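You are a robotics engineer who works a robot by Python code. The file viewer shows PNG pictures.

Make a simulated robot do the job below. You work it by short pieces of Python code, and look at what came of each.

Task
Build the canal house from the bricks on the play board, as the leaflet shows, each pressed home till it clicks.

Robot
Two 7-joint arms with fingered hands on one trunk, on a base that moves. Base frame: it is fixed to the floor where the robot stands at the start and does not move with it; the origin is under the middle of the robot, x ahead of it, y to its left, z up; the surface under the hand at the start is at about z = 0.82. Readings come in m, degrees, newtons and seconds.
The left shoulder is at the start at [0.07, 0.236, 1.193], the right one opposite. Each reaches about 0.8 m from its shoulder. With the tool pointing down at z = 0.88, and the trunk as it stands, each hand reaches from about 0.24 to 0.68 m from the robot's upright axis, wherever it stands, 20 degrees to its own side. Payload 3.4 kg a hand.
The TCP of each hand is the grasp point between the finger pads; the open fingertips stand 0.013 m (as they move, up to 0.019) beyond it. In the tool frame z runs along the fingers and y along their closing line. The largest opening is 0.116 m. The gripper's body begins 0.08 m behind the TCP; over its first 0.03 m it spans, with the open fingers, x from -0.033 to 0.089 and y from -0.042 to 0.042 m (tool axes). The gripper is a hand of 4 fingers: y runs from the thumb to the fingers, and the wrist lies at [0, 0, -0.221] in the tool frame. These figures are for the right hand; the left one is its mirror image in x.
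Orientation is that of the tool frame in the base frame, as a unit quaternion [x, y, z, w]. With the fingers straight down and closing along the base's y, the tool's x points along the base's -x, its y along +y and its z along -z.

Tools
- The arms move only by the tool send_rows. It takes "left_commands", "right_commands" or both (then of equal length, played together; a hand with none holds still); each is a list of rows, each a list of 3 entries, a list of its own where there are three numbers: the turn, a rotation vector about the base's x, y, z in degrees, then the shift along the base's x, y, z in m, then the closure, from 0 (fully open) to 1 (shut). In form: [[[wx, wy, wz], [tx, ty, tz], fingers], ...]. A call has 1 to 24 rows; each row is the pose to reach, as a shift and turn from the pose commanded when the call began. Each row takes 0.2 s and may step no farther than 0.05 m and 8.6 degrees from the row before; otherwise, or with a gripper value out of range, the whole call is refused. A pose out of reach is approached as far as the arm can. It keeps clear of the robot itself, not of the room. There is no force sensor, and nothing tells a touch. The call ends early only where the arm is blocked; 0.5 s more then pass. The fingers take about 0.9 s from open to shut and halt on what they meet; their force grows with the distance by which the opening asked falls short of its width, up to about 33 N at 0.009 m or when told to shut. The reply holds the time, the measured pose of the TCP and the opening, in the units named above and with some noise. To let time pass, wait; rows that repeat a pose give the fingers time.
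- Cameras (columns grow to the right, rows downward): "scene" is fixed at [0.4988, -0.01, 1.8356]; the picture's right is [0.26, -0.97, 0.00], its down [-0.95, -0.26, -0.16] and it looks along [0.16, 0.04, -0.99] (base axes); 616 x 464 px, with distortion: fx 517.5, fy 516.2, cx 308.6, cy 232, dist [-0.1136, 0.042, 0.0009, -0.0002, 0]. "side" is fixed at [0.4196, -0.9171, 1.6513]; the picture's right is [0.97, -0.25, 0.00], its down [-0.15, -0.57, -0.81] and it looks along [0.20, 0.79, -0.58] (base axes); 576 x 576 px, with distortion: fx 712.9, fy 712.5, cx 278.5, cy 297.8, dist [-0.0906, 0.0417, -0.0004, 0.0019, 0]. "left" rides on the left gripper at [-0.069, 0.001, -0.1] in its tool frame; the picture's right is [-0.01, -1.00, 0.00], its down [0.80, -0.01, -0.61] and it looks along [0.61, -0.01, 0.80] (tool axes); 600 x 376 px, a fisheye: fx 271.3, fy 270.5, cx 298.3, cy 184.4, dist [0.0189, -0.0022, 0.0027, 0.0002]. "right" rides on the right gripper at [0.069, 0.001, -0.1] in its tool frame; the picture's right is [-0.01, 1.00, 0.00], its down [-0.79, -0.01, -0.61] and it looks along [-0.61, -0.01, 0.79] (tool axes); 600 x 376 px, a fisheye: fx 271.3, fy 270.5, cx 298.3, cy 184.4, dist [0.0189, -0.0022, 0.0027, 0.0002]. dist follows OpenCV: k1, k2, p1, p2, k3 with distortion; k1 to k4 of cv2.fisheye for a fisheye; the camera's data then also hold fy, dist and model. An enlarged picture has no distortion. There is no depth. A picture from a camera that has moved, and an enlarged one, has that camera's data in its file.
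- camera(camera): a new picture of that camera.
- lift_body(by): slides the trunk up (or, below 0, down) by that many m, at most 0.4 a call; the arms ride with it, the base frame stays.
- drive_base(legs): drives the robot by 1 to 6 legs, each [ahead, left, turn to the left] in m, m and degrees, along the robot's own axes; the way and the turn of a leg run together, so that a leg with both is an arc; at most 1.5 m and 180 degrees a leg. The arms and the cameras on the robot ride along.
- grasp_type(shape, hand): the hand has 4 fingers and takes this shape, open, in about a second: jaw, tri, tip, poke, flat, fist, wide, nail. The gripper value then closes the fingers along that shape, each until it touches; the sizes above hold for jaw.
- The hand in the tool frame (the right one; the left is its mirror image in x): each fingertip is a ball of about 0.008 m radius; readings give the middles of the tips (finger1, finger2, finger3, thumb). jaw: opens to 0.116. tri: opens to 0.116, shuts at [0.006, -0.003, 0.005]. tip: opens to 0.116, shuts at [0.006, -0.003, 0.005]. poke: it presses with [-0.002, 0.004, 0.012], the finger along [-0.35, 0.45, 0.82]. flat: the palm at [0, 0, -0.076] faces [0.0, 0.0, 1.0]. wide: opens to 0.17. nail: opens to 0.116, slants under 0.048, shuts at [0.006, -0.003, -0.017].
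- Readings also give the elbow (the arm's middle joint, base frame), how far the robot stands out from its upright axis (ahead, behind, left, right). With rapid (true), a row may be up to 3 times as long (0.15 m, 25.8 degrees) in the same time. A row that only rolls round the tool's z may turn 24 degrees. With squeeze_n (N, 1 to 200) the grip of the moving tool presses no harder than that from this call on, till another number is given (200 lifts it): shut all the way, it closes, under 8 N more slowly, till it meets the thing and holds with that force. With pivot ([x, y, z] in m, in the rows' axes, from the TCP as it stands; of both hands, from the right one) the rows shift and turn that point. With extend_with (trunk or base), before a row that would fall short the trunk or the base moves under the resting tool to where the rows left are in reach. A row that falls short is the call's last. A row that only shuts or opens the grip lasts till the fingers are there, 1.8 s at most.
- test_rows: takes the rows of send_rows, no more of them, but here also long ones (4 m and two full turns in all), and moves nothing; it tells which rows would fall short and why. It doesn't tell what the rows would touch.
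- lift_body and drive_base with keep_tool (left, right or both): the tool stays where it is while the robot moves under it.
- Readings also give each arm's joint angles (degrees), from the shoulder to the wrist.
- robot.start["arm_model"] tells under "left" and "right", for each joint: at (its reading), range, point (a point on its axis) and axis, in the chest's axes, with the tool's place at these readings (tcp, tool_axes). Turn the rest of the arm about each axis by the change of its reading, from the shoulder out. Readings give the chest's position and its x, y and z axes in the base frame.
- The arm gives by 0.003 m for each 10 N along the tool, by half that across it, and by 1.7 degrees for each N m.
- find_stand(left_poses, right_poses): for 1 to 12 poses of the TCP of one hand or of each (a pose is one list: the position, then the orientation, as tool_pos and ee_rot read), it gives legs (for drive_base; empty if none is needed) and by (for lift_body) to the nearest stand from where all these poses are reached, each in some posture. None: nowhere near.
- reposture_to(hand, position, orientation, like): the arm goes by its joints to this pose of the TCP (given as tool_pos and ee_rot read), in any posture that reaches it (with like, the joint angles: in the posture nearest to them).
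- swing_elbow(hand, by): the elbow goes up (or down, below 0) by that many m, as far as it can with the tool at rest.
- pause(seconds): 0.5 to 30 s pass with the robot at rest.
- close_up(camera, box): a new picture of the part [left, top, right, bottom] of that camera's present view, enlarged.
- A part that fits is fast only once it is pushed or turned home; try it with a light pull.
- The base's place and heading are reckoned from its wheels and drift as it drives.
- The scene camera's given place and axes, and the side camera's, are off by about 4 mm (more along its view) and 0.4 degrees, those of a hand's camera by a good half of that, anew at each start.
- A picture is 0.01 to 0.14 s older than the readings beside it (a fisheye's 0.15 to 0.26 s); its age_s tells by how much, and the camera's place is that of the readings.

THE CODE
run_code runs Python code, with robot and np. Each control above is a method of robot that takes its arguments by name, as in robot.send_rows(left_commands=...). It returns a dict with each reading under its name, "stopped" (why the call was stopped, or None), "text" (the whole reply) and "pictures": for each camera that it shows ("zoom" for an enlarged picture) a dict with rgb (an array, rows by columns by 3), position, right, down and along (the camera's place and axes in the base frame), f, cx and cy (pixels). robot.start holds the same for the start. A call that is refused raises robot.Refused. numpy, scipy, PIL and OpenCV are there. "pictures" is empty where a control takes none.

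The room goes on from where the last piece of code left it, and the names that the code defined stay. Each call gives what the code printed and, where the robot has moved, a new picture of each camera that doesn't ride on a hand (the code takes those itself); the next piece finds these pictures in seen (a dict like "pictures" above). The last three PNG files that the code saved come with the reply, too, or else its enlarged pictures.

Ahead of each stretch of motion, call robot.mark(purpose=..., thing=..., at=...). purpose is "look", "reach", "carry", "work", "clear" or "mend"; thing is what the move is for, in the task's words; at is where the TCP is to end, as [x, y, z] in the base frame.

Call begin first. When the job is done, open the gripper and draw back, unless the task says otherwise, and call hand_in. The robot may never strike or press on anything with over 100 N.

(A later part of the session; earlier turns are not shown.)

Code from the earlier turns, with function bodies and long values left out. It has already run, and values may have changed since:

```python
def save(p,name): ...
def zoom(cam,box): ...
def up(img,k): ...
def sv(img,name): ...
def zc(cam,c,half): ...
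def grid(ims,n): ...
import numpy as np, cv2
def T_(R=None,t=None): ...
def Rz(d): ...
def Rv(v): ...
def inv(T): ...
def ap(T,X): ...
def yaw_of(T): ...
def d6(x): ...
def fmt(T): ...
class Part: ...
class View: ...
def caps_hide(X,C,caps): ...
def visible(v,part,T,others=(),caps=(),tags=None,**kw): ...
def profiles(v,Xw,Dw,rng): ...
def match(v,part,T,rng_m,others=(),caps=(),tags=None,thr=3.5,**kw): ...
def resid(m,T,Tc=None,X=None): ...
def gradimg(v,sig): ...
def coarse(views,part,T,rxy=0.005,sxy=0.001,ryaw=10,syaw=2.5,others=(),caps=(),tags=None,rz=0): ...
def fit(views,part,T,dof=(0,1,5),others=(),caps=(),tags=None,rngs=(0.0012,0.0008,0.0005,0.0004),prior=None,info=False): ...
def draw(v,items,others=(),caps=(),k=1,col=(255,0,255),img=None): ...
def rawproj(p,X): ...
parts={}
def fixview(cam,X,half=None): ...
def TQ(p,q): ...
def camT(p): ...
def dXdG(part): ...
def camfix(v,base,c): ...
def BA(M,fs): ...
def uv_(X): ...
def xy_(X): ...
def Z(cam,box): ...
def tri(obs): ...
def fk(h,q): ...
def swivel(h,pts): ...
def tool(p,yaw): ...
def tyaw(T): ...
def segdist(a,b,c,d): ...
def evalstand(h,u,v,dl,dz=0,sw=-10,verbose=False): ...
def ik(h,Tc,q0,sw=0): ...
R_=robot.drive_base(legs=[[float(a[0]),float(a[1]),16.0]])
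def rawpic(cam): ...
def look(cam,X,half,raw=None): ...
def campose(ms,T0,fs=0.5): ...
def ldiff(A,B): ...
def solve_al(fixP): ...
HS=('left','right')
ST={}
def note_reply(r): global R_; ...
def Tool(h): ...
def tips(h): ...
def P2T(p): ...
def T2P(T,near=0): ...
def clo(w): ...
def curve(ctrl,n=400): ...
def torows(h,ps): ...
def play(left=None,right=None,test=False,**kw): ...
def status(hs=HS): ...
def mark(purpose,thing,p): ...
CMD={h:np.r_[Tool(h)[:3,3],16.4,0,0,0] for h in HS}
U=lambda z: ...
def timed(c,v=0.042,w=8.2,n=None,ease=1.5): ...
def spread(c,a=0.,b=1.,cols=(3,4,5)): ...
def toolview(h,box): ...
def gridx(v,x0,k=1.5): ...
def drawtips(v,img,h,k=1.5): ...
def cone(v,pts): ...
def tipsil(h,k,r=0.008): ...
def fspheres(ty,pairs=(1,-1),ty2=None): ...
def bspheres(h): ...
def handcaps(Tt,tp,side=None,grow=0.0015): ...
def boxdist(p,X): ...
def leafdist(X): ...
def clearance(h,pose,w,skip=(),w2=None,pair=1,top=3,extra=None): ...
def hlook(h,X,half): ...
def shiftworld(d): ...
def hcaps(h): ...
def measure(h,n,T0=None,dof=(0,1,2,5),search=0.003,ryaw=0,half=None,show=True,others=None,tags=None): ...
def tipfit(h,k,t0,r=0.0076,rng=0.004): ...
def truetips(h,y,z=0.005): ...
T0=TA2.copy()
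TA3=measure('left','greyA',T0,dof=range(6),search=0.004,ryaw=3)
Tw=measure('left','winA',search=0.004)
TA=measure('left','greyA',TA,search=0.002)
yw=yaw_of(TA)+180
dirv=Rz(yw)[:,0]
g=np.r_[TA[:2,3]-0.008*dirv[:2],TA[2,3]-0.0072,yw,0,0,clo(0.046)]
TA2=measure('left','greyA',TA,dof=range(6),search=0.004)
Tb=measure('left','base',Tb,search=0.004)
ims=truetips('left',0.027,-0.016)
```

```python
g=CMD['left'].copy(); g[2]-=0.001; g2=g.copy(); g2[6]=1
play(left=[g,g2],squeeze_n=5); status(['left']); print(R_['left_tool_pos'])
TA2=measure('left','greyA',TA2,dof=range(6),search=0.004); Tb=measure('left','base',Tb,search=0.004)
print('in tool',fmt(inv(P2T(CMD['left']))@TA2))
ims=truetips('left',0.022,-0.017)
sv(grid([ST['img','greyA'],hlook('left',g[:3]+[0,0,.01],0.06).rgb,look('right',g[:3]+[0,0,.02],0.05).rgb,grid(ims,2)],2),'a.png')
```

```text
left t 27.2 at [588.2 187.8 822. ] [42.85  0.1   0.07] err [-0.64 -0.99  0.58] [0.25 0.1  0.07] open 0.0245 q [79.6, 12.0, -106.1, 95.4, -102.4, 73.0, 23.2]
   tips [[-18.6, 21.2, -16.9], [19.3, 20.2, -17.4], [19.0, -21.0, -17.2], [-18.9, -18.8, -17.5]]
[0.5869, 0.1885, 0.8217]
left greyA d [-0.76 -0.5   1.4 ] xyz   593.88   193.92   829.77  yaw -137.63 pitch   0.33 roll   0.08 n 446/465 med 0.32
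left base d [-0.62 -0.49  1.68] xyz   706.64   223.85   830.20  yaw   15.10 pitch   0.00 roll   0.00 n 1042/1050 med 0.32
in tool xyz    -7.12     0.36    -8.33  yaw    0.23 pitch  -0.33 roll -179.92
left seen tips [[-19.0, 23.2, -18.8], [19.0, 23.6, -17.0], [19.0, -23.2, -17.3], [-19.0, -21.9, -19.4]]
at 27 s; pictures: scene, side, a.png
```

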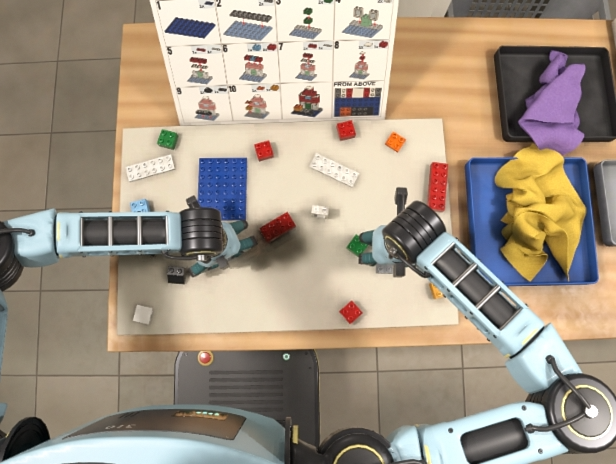

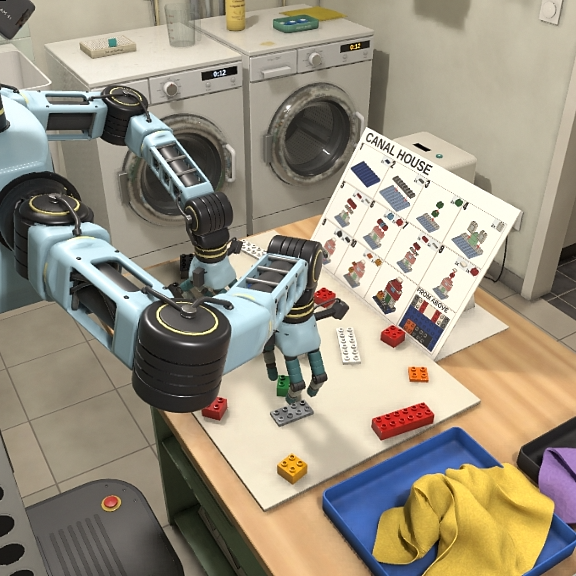

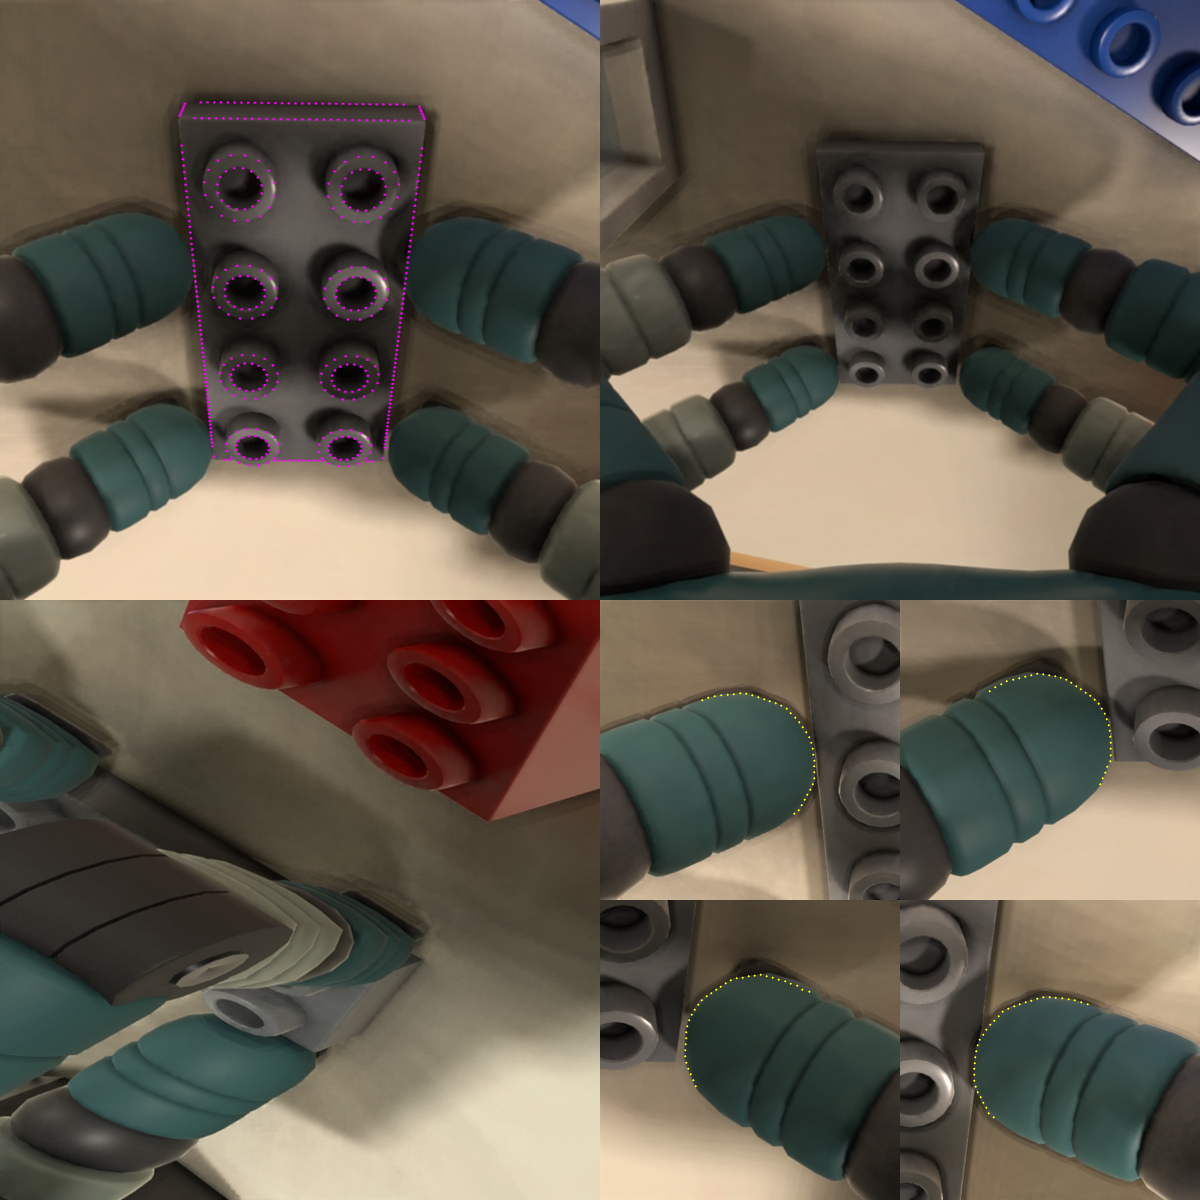

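```python
g=CMD['left'].copy()
mark('carry','grey plate',g+U(0.028))
play(left=[g+U(z) for z in(0.004,0.012,0.020,0.028)]); note_reply(robot.pause(seconds=0.5)); status(['left']); print(R_['left_tool_pos'])
Tb=measure('left','base',Tb,search=0.004)
T0=TA2.copy(); T0[2,3]+=0.028
TA3=measure('left','greyA',T0,dof=range(6),search=0.005,ryaw=3)
print('in tool',fmt(inv(P2T(CMD['left']))@TA3))
ims=truetips('left',0.021,-0.018)
sv(grid([ST['img','greyA'],hlook('left',g[:3]+[0,0,.03],0.06).rgb,look('right',g[:3]+[0,0,.04],0.05).rgb,grid(ims,2)],2),'a.png')
```

```text
left t 29.1 at [587.5 189.4 849.5] [42.37  0.08  0.17] err [-1.41  0.6   0.05] [-0.23  0.08  0.17] open 0.0155 q [82.2, 13.1, -104.0, 98.1, -100.0, 75.7, 23.3]
   tips [[-19.3, 15.9, -18.1], [18.4, 14.6, -18.0], [19.4, -14.9, -18.1], [-19.4, -14.7, -17.8]]
[0.5866, 0.1892, 0.8489]
left base d [ 0.45  0.46 -0.15] xyz   707.09   224.31   830.05  yaw   15.54 pitch   0.00 roll   0.00 n 1364/1386 med 0.27
left greyA d [ 1.29  1.2  -5.43] xyz   595.17   195.12   852.34  yaw -136.55 pitch  -0.94 roll   1.55 n 283/428 med 0.81
in tool xyz    -8.88     0.37    -2.90  yaw   -0.85 pitch   0.94 roll -178.45
left seen tips [[-19.0, 18.1, -20.6], [19.0, 17.5, -18.5], [19.0, -22.7, -22.8], [-19.0, -21.8, -24.0]]
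at 29 s; pictures: scene, side, a.png
```

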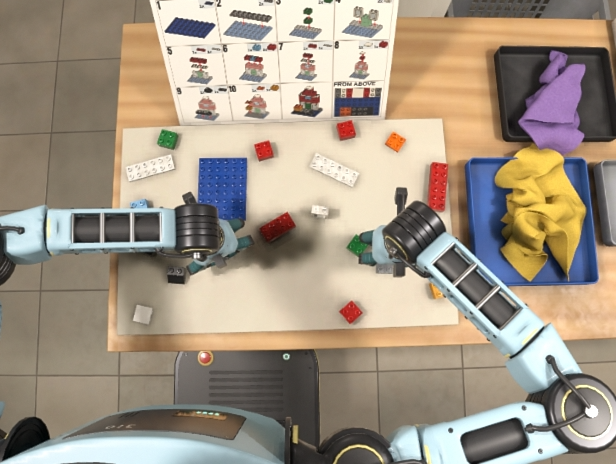

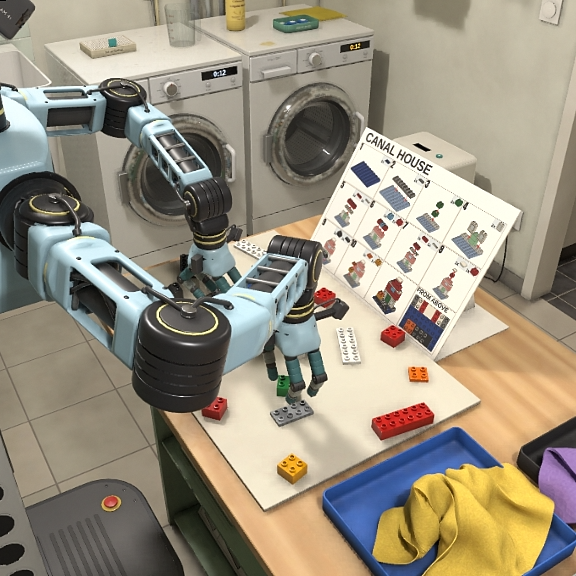

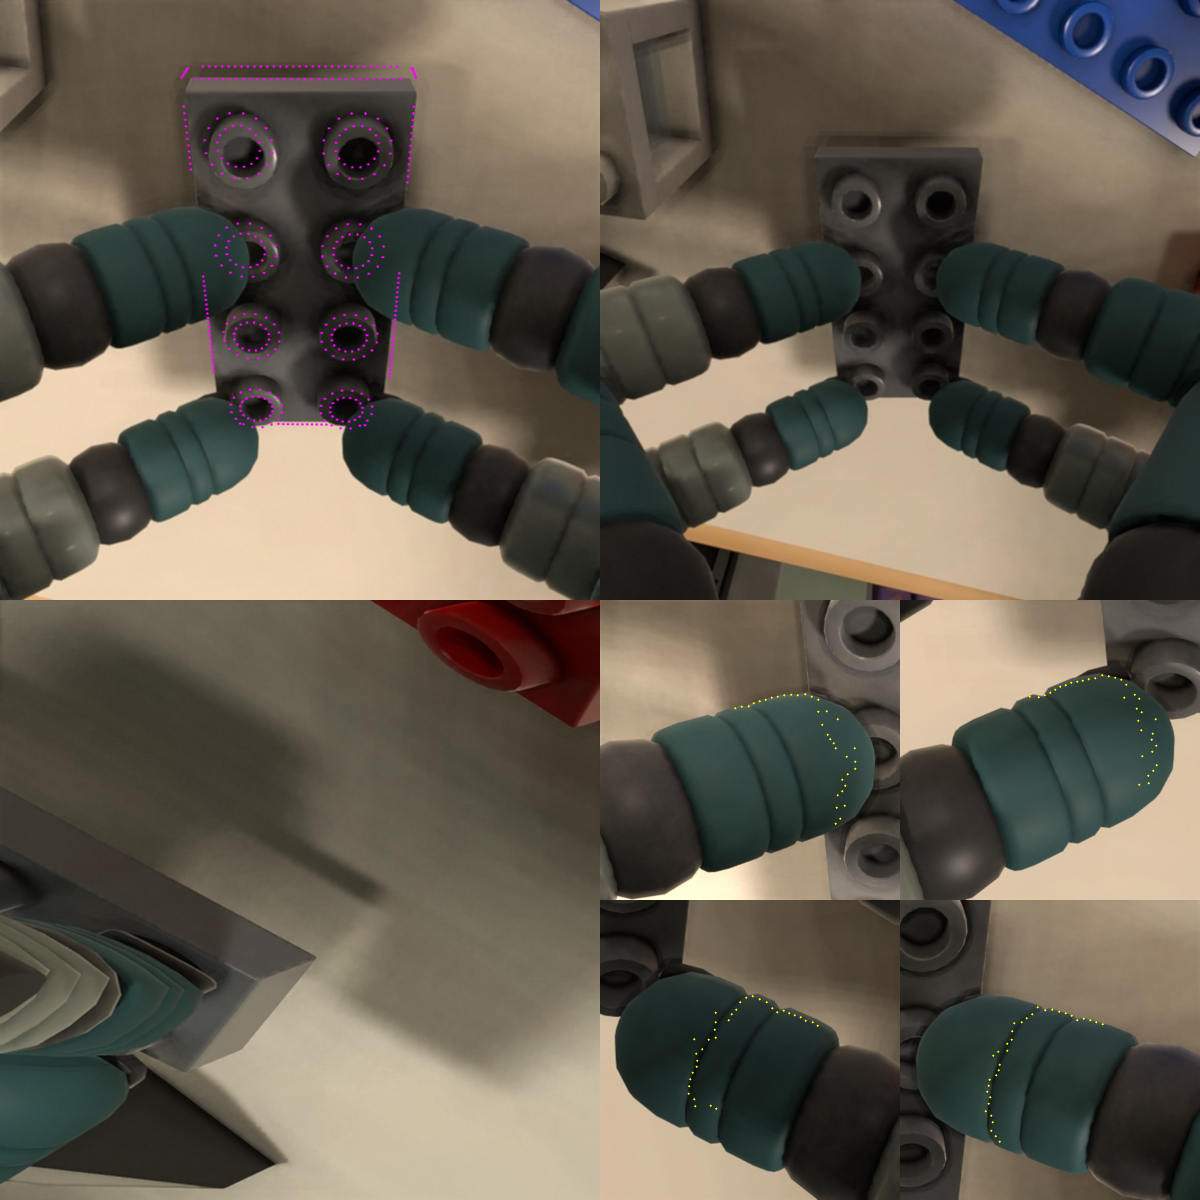

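```python
def fspheres_nail(ty,tz,pairs=(1,-1)):
    out=[]
    for sx in pairs:
        for sy in(1,-1):
            # two-link finger: base (0.030,-0.084), 0.045 then 0.0517
            b=np.array([0.030,-0.084]); t=np.array([ty,tz]); d=np.linalg.norm(t-b); L1,L2=0.045,0.0517
            a=(L1*L1-L2*L2+d*d)/(2*d); e=(t-b)/d; k=b+a*e+np.sqrt(max(L1*L1-a*a,0))*np.array([e[1],-e[0]])
            P=np.array([[*t,0.008],[*(t+(k-t)*0.42),0.0085],[*k,0.0100],[*b,0.011]])
            for i,j,n in((0,1,5),(1,2,6),(2,3,7)):
                for s in np.linspace(0,1,n,endpoint=False):
                    q=P[i]+s*(P[j]-P[i]); out.append([sx*0.019,sy*q[0],q[1],q[2]])
    return np.array(out)
def hcaps(h,grow=0.0012):
    tp=tips(h); o=np.vstack([fspheres_nail(abs(tp[np.sign(tp[:,0])==sx][:,1]).mean(),tp[np.sign(tp[:,0])==sx][:,2].mean()-0.001,(sx,)) for sx in(1,-1)])
    Tt=P2T(CMD[h]); return [(ap(Tt,q[:3]),q[3]+grow) for q in o]+[(ap(Tt,[x,y,z]),0.02) for x in(-.015,.015) for y in(-.025,0,.025) for z in(-.098,-.12,-.15)]
T0=TA3.copy(); T0=T_(TA2[:3,:3],TA3[:3,3]-[0,0,0.003])
TA3=measure('left','greyA',T0,dof=range(6),search=0.004,ryaw=3)
TA3=measure('left','greyA',TA3,dof=range(6),search=0)
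print('in tool',fmt(inv(P2T(CMD['left']))@TA3))
ims=truetips('left',0.015,-0.019)
v=look('right',TA3[:3,3]+[0,0,.005],0.04); v2=look('scene',TA3[:3,3],0.04)
sv(grid([ST['img','greyA'],v.rgb,v2.rgb,grid(ims,2)],2),'a.png')
```

```text
left greyA d [-1.48 -1.03  1.3 ] xyz   593.69   194.09   850.64  yaw -137.30 pitch   0.62 roll  -0.45 n 318/341 med 0.34
left greyA d [0.05 0.02 0.04] xyz   593.74   194.11   850.68  yaw -137.27 pitch   0.61 roll  -0.45 n 322/341 med 0.32
in tool xyz    -7.14     0.60    -1.24  yaw   -0.12 pitch  -0.61 roll 179.55
left seen tips [[-19.0, 15.3, -20.1], [19.0, 15.5, -18.1], [19.0, -14.7, -18.0], [-19.0, -14.4, -19.9]]
at 29 s; pictures: a.png
```

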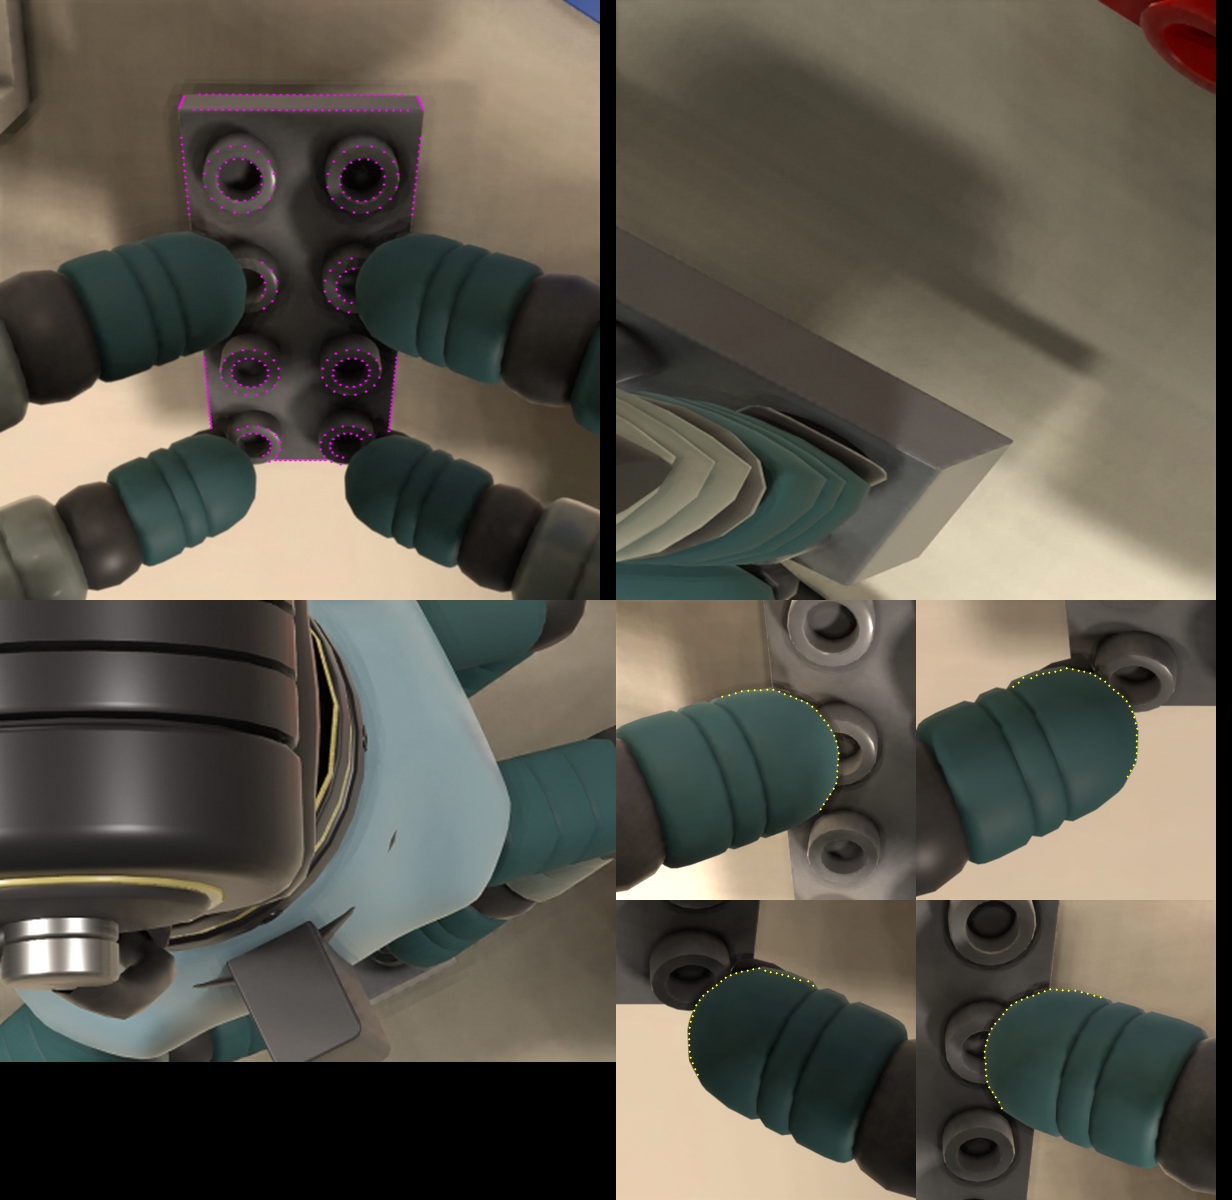

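```python
lib7=r'''
HP=0.0064
SLOT={'greyA':(2,2,1),'greyB':(-2,2,1),'greenB':(0,2,2),'greenA':(0,2,5),'winA':(2,1.5,2),'winB':(-2,1.5,2),'whiteA':(0,2,8),'red6':(0,2,9),
 'redC':(-2,2,12),'lblue':(0,2,12),'redA':(2,2,12),'whiteB':(0,2,15),'red4':(0,2,16),'redB':(0,2,19),'tile':(0,2,22),
 'black':(-1,-2,1),'slope':(2,-2,1),'yellow':(-2,-2,4),'orange':(-2,-2,7)}
BUILT={'base':np.eye(4)}; HELD={'left':None,'right':None}
def slotrel(n,rot=0): a,b,c=SLOT[n]; return T_(Rz(rot),[a*0.016,b*0.016,c*HP])
def setbase(T):
    for n,Tr in BUILT.items(): parts[n].T=T@Tr
def level(T): return T_(Rz(yaw_of(T)),T[:3,3])
class Group(Part):
    def __init__(s,names):
        s.names=list(names); s.T=parts['base'].T; s.name='model'; s._c={}
    def samples(s,**kw):
        key=tuple(sorted(kw.items()))
        if key not in s._c:
            X=[];D=[];K=[]
            for n in s.names:
                x,d,k=parts[n].samples(**kw); X.append(ap(BUILT[n],x)); D.append(d@BUILT[n][:3,:3].T); K.append(k)
            s._c[key]=(np.vstack(X),np.vstack(D),np.concatenate(K))
        return s._c[key]
    def hides(s,X,C,T=None,eps=0.00015):
        T=s.T if T is None else T; hid=np.zeros(len(X),bool)
        for n in BUILT: hid|=parts[n].hides(X,C,T@BUILT[n],eps)
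        return hid
def sync():
    for h in HS:
        if HELD[h]: parts[HELD[h][0]].T=P2T(CMD[h])@HELD[h][1]
def loose(): return [p for n,p in parts.items() if n not in BUILT]
def mheld(h,search=0.002,ryaw=0,show=True):
    n,H=HELD[h]; sync(); T=measure(h,n,dof=range(6),search=search,ryaw=ryaw,show=False); T=measure(h,n,T,dof=range(6),search=0,show=show)
    H2=inv(P2T(CMD[h]))@T; HELD[h]=(n,H2); parts[n].T=T
    if show: print('   in tool',fmt(H2),'moved',np.round((H2[:3,3]-H[:3,3])*1000,2))
    return T
def mmodel(h,X,half=0.05,search=0.003,ryaw=0,names=None,dof=range(6),show=True):
    g=Group(names or BUILT); T0=parts['base'].T; v=hlook(h,X,half); caps=hcaps(h); T=T0; oth=loose()
    if search: T=coarse([v],g,T0,rxy=search,sxy=0.00075,rz=search*0.75,ryaw=ryaw,syaw=1.0,others=oth,caps=caps)
    T,st,ms=fit([v],g,T,dof=dof,others=oth,caps=caps,info=True)
    if show: print(h,'model d',np.round((T[:3,3]-T0[:3,3])*1000,2),fmt(T),'n %d/%d med %.2f'%(st['n'],st['nvis'],st['med']))
    setbase(T); ST['img','model']=draw(v,[(g,T)],oth,caps); ST['view','model']=v
    return T
def relslot(n):
    """pose of part n relative to its slot (model axes)"""
    Tr=inv(parts['base'].T@slotrel(n))@parts[n].T; k=round(yaw_of(Tr)/90)*90
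    return Tr@T_(Rz(-k)),k
def toslot(h,dz,rot=None,keep_tilt=False,off=(0,0)):
    n,H=HELD[h]
    if rot is None: rot=relslot(n)[1]
    Tg=parts['base'].T@T_(None,[off[0],off[1],dz])@slotrel(n,rot)
    p=T2P(Tg@inv(H),CMD[h][3])
    if keep_tilt:
        p[4:6]=CMD[h][4:6]; p[:3]+=Tg[:3,3]-(P2T(p)@H)[:3,3]
    return np.r_[p,CMD[h][6]]
def handS(h,ty,tz,ty2=None,pair=1):
    return np.vstack([fspheres_nail(ty,tz,(pair,)),fspheres_nail(ty if ty2 is None else ty2,tz,(-pair,)),bspheres(h)])
def pathclear(h,ps,ty,tz,skip=(),held=True,top=4,**kw):
    S=handS(h,ty,tz,**kw); skip=list(skip)
    if HELD[h] and held:
        n,H=HELD[h]; X=parts[n].samples(step=0.006,studs=False)[0]; S=np.vstack([S,np.c_[ap(H,X),np.zeros(len(X))]])
    if HELD[h]: skip.append(HELD[h][0])
    ps=np.atleast_2d(ps); o={}
    if len(ps)>1: ps=np.vstack([ps,(ps[1:]+ps[:-1])/2])
    X=np.vstack([ap(P2T(p),S[:,:3]) for p in ps]); r=np.tile(S[:,3],len(ps))
    for n,p in parts.items():
        if n in skip: continue
        i=np.linalg.norm(X-p.T[:3,3],axis=1)<0.13
        if i.any(): o[n]=round(float((boxdist(p,X[i])-r[i]).min()*1000),1)
    o['leaflet']=round(float((leafdist(X)-r).min()*1000),1)
    return dict(sorted(o.items(),key=lambda x:x[1])[:top])
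def settle(): note_reply(robot.pause(seconds=0.5)); sync()
def obs(h,X,half=0.05):
    o='left' if h=='right' else 'right'; out=[]
    for c in('side','scene',o):
        try: v=look(c,X,half,ST[o,'raw'] if c==o else None)
        except robot.Refused: v=None
        if v is not None: out.append(v.rgb)
    return out
'''
open('lib7.py','w').write(lib7); exec(lib7)
Tb=level(Tb); Tb[:3,:3]=Rz(15.33); setbase(Tb)
HELD['left']=('greyA',inv(P2T(CMD['left']))@TA3); sync()
g=toslot('left',0.0045+0.004,rot=180,keep_tilt=True); print(g)
c=curve([CMD['left'],CMD['left']+U(0.025)+[0.01,0,0,0,0,0,0],g+U(0.03),g]); ps=timed(c,v=0.025,ease=2)
print(len(ps),pathclear('left',ps,0.015,-0.019),play(left=ps,test=True).split('\n')[0])
mark('carry','grey plate',g); play(left=ps); settle(); status(['left'])
mheld('left',0.003); mmodel('left',(parts['base'].T@slotrel('greyA'))[:3,3],0.055)
print('rel slot',fmt(relslot('greyA')[0]))
sv(grid([ST['img','greyA'],ST['img','model']]+obs('left',parts['greyA'].T[:3,3])[:2],2),'a.png')
```

```text
[ 0.7227564   0.26118229  0.84371345 15.20096206  0.          0.
  1.        ]
9 {'base': 4.9, 'winA': 16.7, 'whiteA': 42.3, 'red4': 47.9} every row is in reach
left t 31.9 at [722.1 258.1 844.6] [15.35  0.15  0.26] err [-0.65 -3.06  0.87] [0.15 0.15 0.26] open 0.0155 q [80.5, 5.6, -100.5, 59.9, -92.7, 75.5, -35.6]
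   tips [[-19.3, 15.9, -18.1], [18.4, 14.6, -18.0], [19.4, -14.9, -18.1], [-19.4, -14.7, -17.8]]
left greyA d [-0.    0.   -0.01] xyz   729.75   263.52   845.19  yaw -164.56 pitch   0.70 roll   0.18 n 332/341 med 0.35
   in tool xyz    -7.36     0.42    -1.48  yaw   -0.24 pitch  -0.70 roll -179.82 moved [-0.21 -0.18 -0.24]
left model d [-1.4   1.66 -2.39] xyz   705.70   225.97   827.66  yaw   15.26 pitch  -0.24 roll  -0.12 n 757/789 med 0.38
rel slot xyz     1.16    -2.15    11.05  yaw    0.18 pitch  -0.46 roll  -0.06
at 32 s; pictures: scene, side, a.png
```

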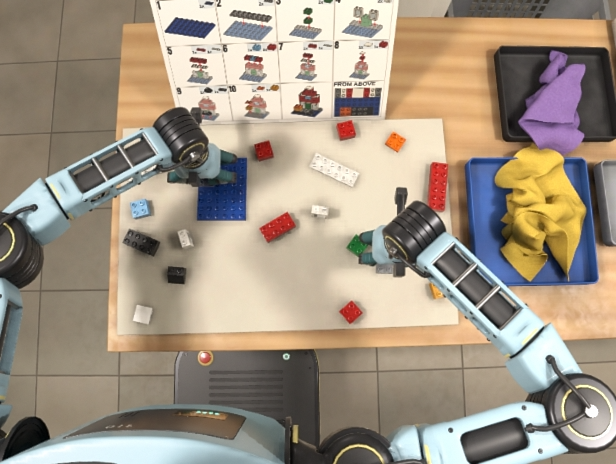

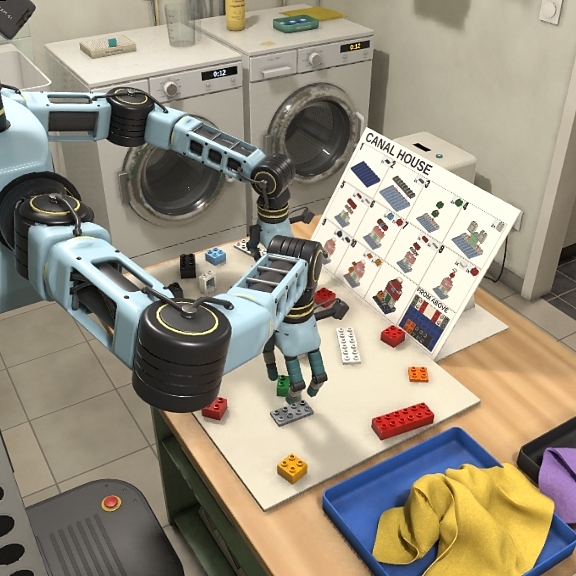

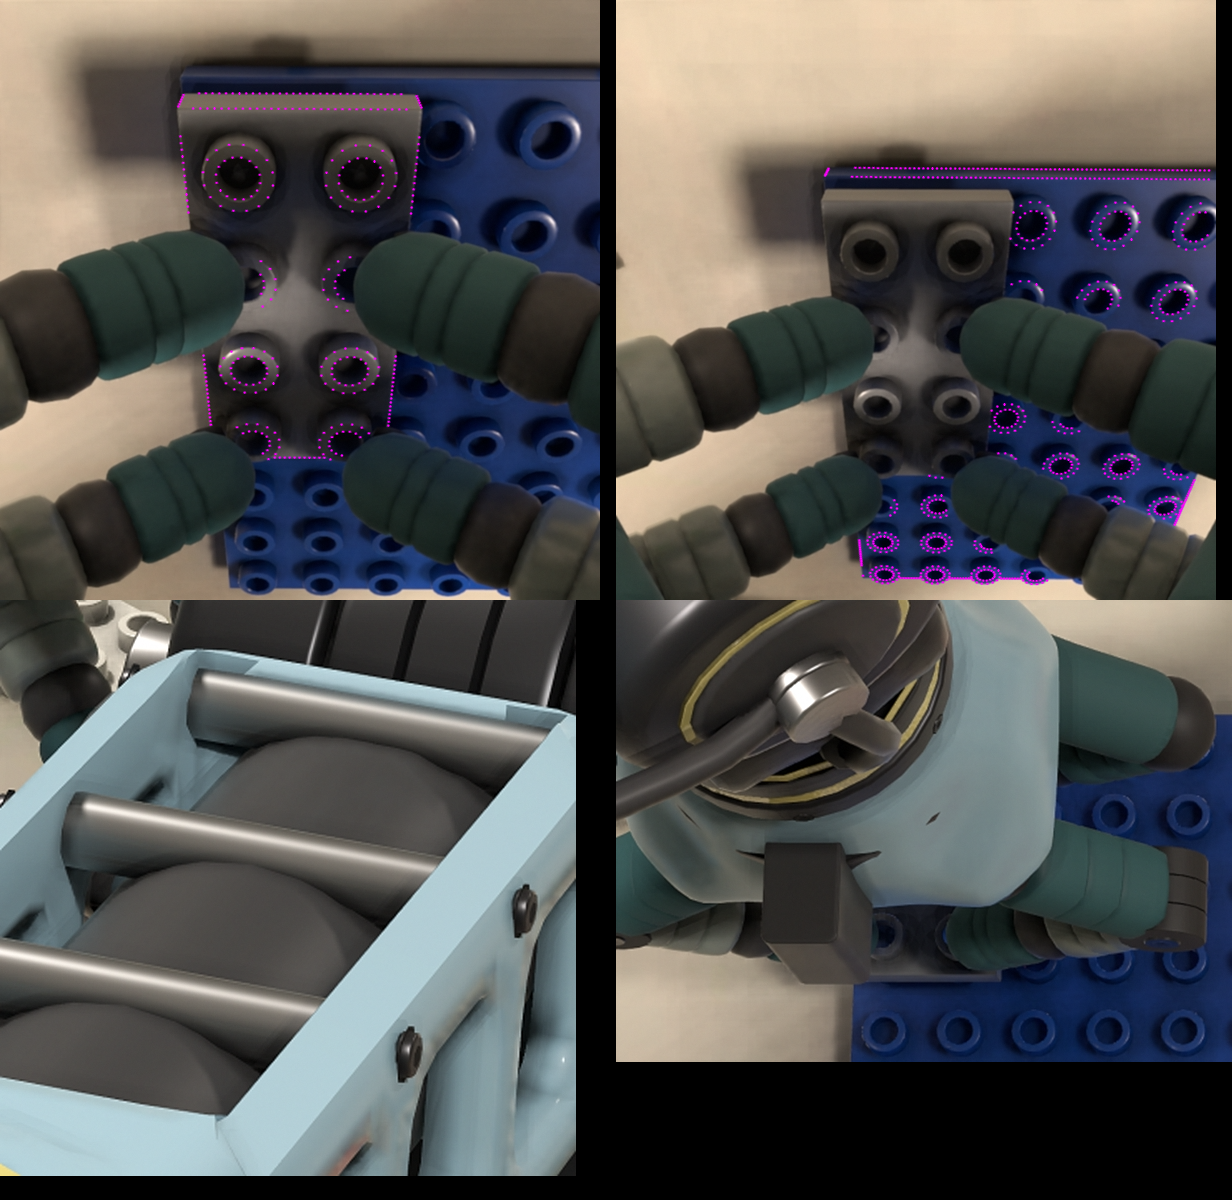

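```python
g=toslot('left',0.0055,keep_tilt=True); d=g-CMD['left']; print(np.round(d[:3]*1000,2),np.round(d[3:6],2))
mark('carry','grey plate',g); play(left=[g+U(0.003),g]); settle(); status(['left'])
mheld('left',0); mmodel('left',(parts['base'].T@slotrel('greyA'))[:3,3],0.055,search=0.002)
print('rel slot',fmt(relslot('greyA')[0]))
sv(grid([ST['img','greyA'],ST['img','model']]+obs('left',parts['greyA'].T[:3,3])[2:],2),'a.png')
```

```text
[-1.66  1.78 -5.55] [-0.18  0.    0.  ]
left t 33.3 at [720.5 263.1 837.1] [15.33 -0.    0.23] err [-0.63  0.1  -1.06] [ 0.31 -0.    0.23] open 0.0091 q [79.9, 6.0, -100.9, 59.9, -93.1, 74.8, -35.8]
   tips [[-19.1, 9.4, -20.3], [19.3, 10.0, -20.2], [18.5, -9.6, -20.2], [-19.2, -10.7, -19.3]]
left greyA d [ 0.45 -0.24  0.65] xyz   728.09   263.74   839.37  yaw -164.44 pitch  -0.50 roll   7.93 n 159/275 med 0.65
   in tool xyz    -6.96    -1.06    -1.21  yaw   -0.53 pitch   0.50 roll -172.07 moved [ 0.4  -1.48  0.26]
left model d [-0.39 -1.2   1.28] xyz   705.31   224.77   828.94  yaw   15.09 pitch  -0.20 roll  -0.23 n 661/694 med 0.37
rel slot xyz     0.18    -0.34     4.04  yaw    0.47 pitch   0.69 roll  -7.70
at 33 s; pictures: scene, side, a.png
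```

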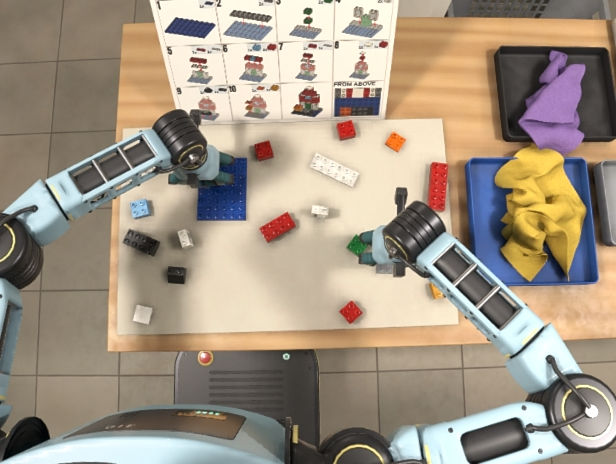

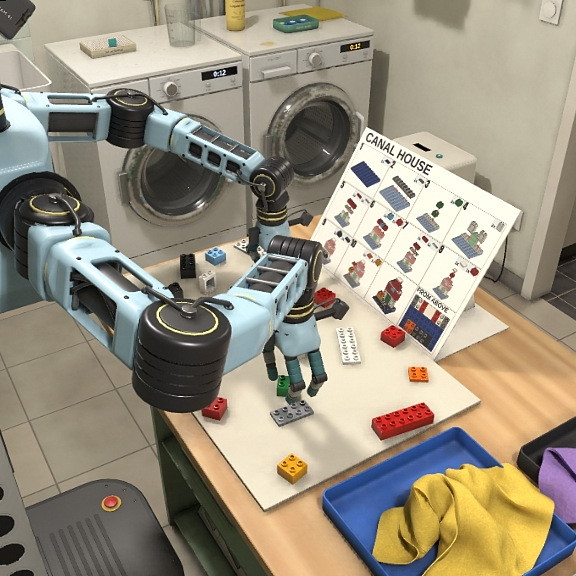

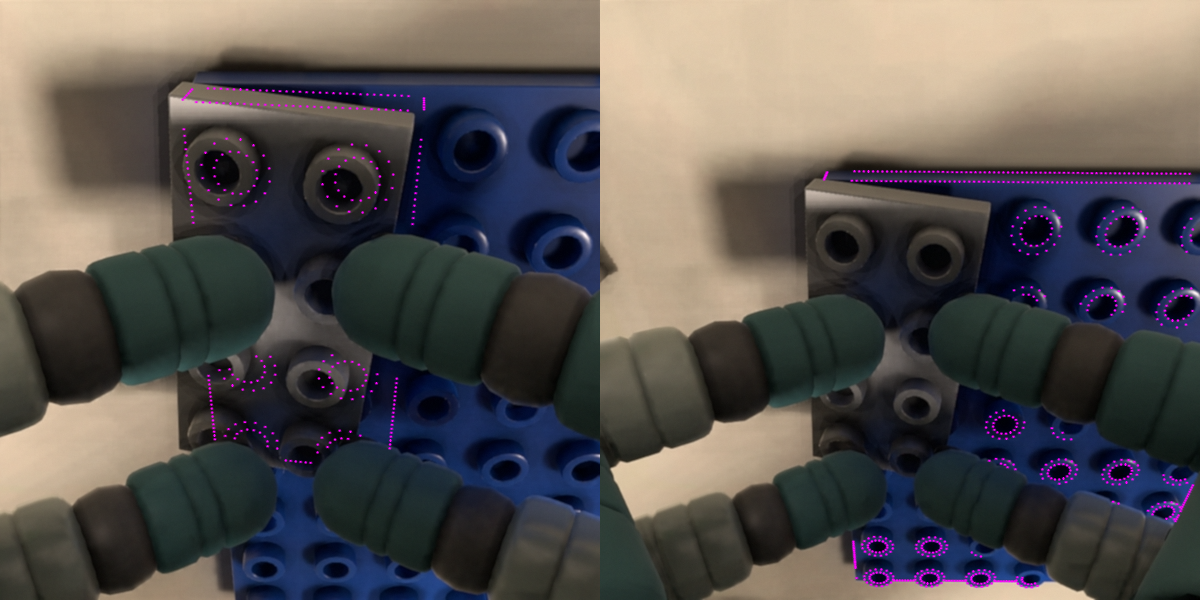

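```python
HELD['left']=None
mark('mend','grey plate',CMD['left']); settle(); status(['left'])
mmodel('left',(parts['base'].T@slotrel('greyA'))[:3,3],0.055,search=0.002)
def multi(h,n,T0,tilts=((0,0),(10,0),(-10,0),(0,6),(0,-6)),**kw):
    best=None; p=parts[n]; v=hlook(h,ap(T0,[0,0,p.h*0.0032+0.002]),max(0.034,0.012*p.nx)); caps=hcaps(h); oth=list(parts.values())
    for rx,ry in tilts:
        T=T0@T_(Rv(np.radians([rx,ry,0]))); T=coarse([v],p,T,rxy=0.005,sxy=0.001,rz=0.004,ryaw=9,syaw=3,others=oth,caps=caps)
        T,st,ms=fit([v],p,T,dof=range(6),others=oth,caps=caps,info=True,rngs=(0.002,0.0012,0.0008,0.0005,0.0004))
        sc=(abs(resid(ms[0],T))<0.6).sum()
        if best is None or sc>best[0]: best=(sc,T,st)
    ST['img',n]=draw(v,[(p,best[1])],oth,caps); print(n,best[0],best[2]); return best[1]
parts['greyA'].T=multi('left','greyA',parts['base'].T@T_(None,[0,0.002,0.004])@slotrel('greyA',180))
print('rel slot',fmt(relslot('greyA')[0]))
sv(grid([ST['img','greyA'],ST['view','model'].rgb]+obs('left',parts['greyA'].T[:3,3])[1:],2),'a.png')
```

```text
left t 33.8 at [719.8 261.9 838.1] [1.527e+01 1.000e-02 1.600e-01] err [-1.25 -1.04 -0.04] [0.24 0.01 0.16] open 0.0 q [80.0, 6.0, -100.8, 59.9, -93.1, 74.8, -35.8]
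   tips [[-19.0, 7.6, -16.7], [18.6, 8.0, -16.5], [19.8, -6.8, -17.6], [-19.3, -7.4, -17.6]]
left model d [-0.05  0.    0.12] xyz   705.26   224.77   829.06  yaw   15.09 pitch  -0.23 roll  -0.18 n 651/682 med 0.38
greyA 114 {'n': 246, 'nvis': 271, 'med': 0.6434366934988066}
rel slot xyz     2.04     6.90     6.94  yaw   -3.69 pitch   1.82 roll  -6.65
at 34 s; pictures: scene, side, a.png
```

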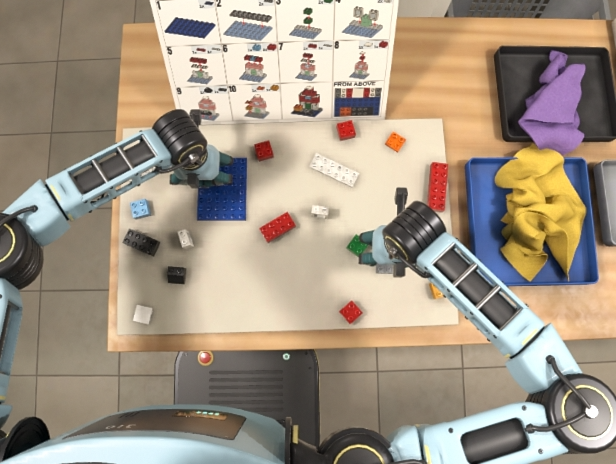

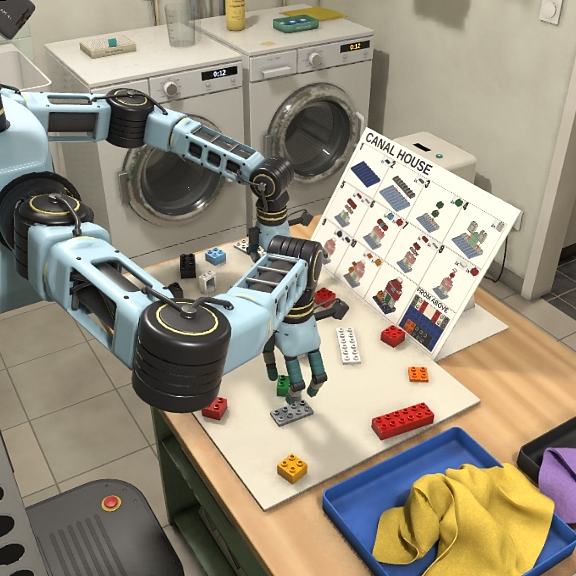

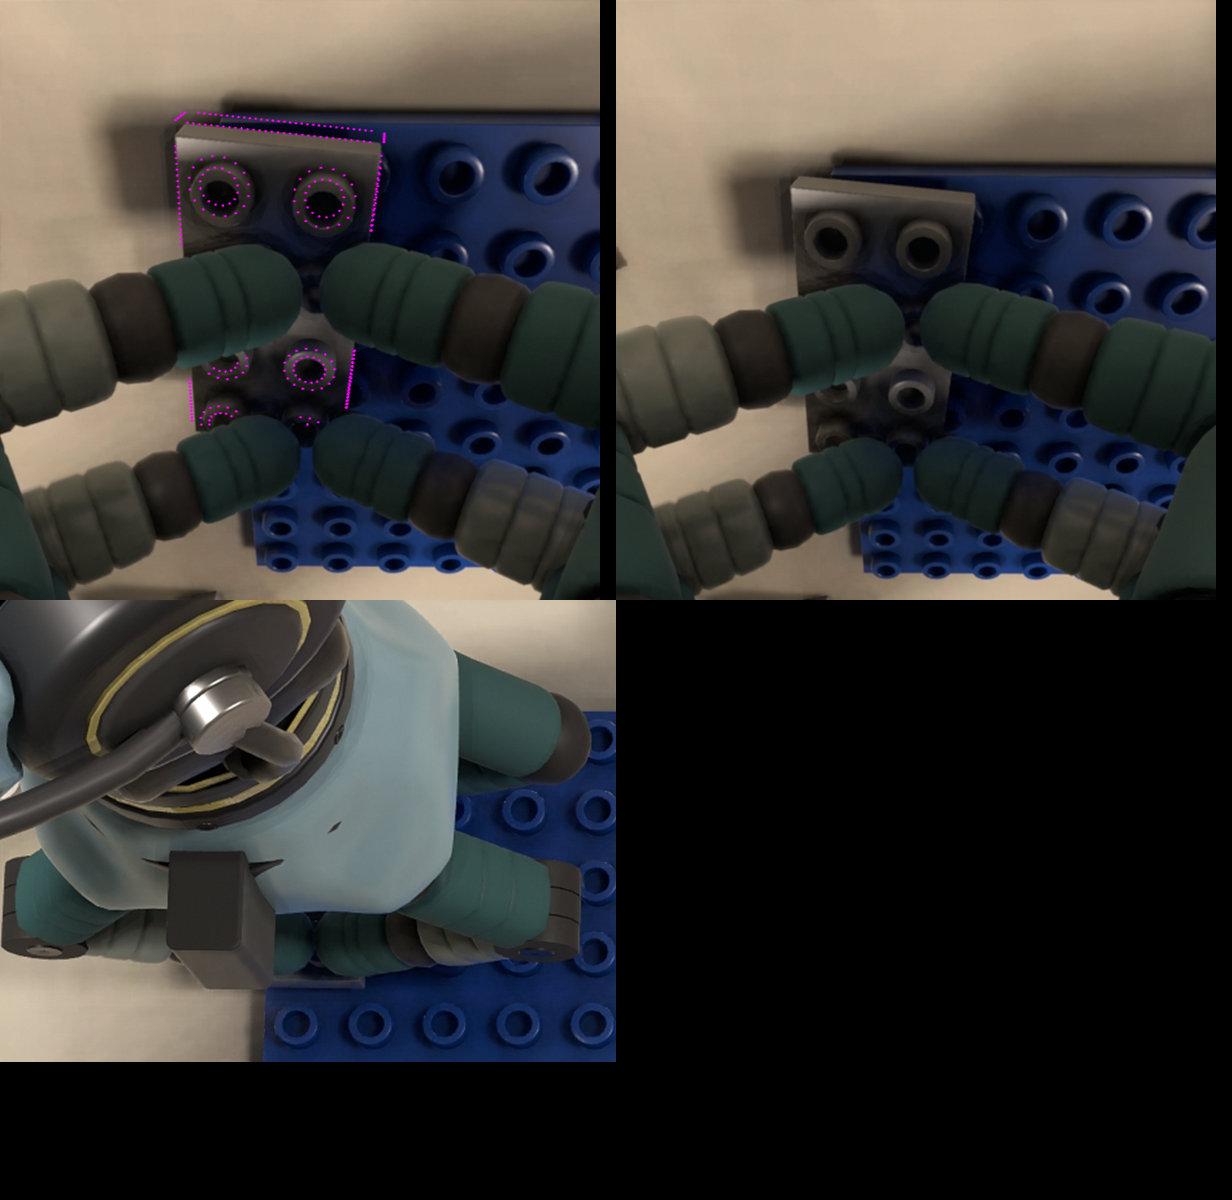

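```python
g=CMD['left'].copy()
def W(p,w,dz=0): q=p.copy(); q[6]=clo(w); q[2]+=dz; return q
play(left=[W(g,0.005,0.002),W(g,0.005,0.007),W(g,0.02,0.012),W(g,0.046,0.014)]); settle(); status(['left'])
mmodel('left',(parts['base'].T@slotrel('greyA'))[:3,3],0.055,search=0.003)
parts['greyA'].T=multi('left','greyA',parts['base'].T@T_(None,[0,0.004,0.004])@slotrel('greyA',180))
print('rel slot',fmt(relslot('greyA')[0]))
mmodel('left',(parts['base'].T@slotrel('greyA'))[:3,3],0.055,search=0)
print('rel slot',fmt(relslot('greyA')[0]))
sv(grid([ST['img','greyA'],ST['img','model']]+obs('left',parts['greyA'].T[:3,3])[1:],2),'a.png')
```

```text
left t 35.8 at [719.8 262.5 852.7] [1.536e+01 1.000e-02 1.800e-01] err [-1.32 -0.42  0.55] [0.34 0.01 0.18] open 0.0456 q [81.4, 6.7, -100.2, 61.6, -92.5, 76.2, -35.1]
   tips [[-19.3, 27.8, -13.6], [19.3, 27.7, -14.0], [19.3, -27.9, -13.8], [-18.9, -28.0, -14.1]]
left model d [-0.1   0.41 -0.85] xyz   705.16   225.18   828.21  yaw   15.16 pitch  -0.06 roll  -0.16 n 955/992 med 0.38
greyA 191 {'n': 292, 'nvis': 470, 'med': 0.40916436445836313}
rel slot xyz     0.34    -0.18     3.54  yaw   -0.00 pitch  -0.73 roll   0.13
left model d [0.17 0.07 0.18] xyz   705.32   225.25   828.39  yaw   15.23 pitch  -0.26 roll  -0.13 n 877/914 med 0.34
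rel slot xyz     0.23    -0.24     3.23  yaw   -0.07 pitch  -0.53 roll   0.10
at 36 s; pictures: scene, side, a.png
```

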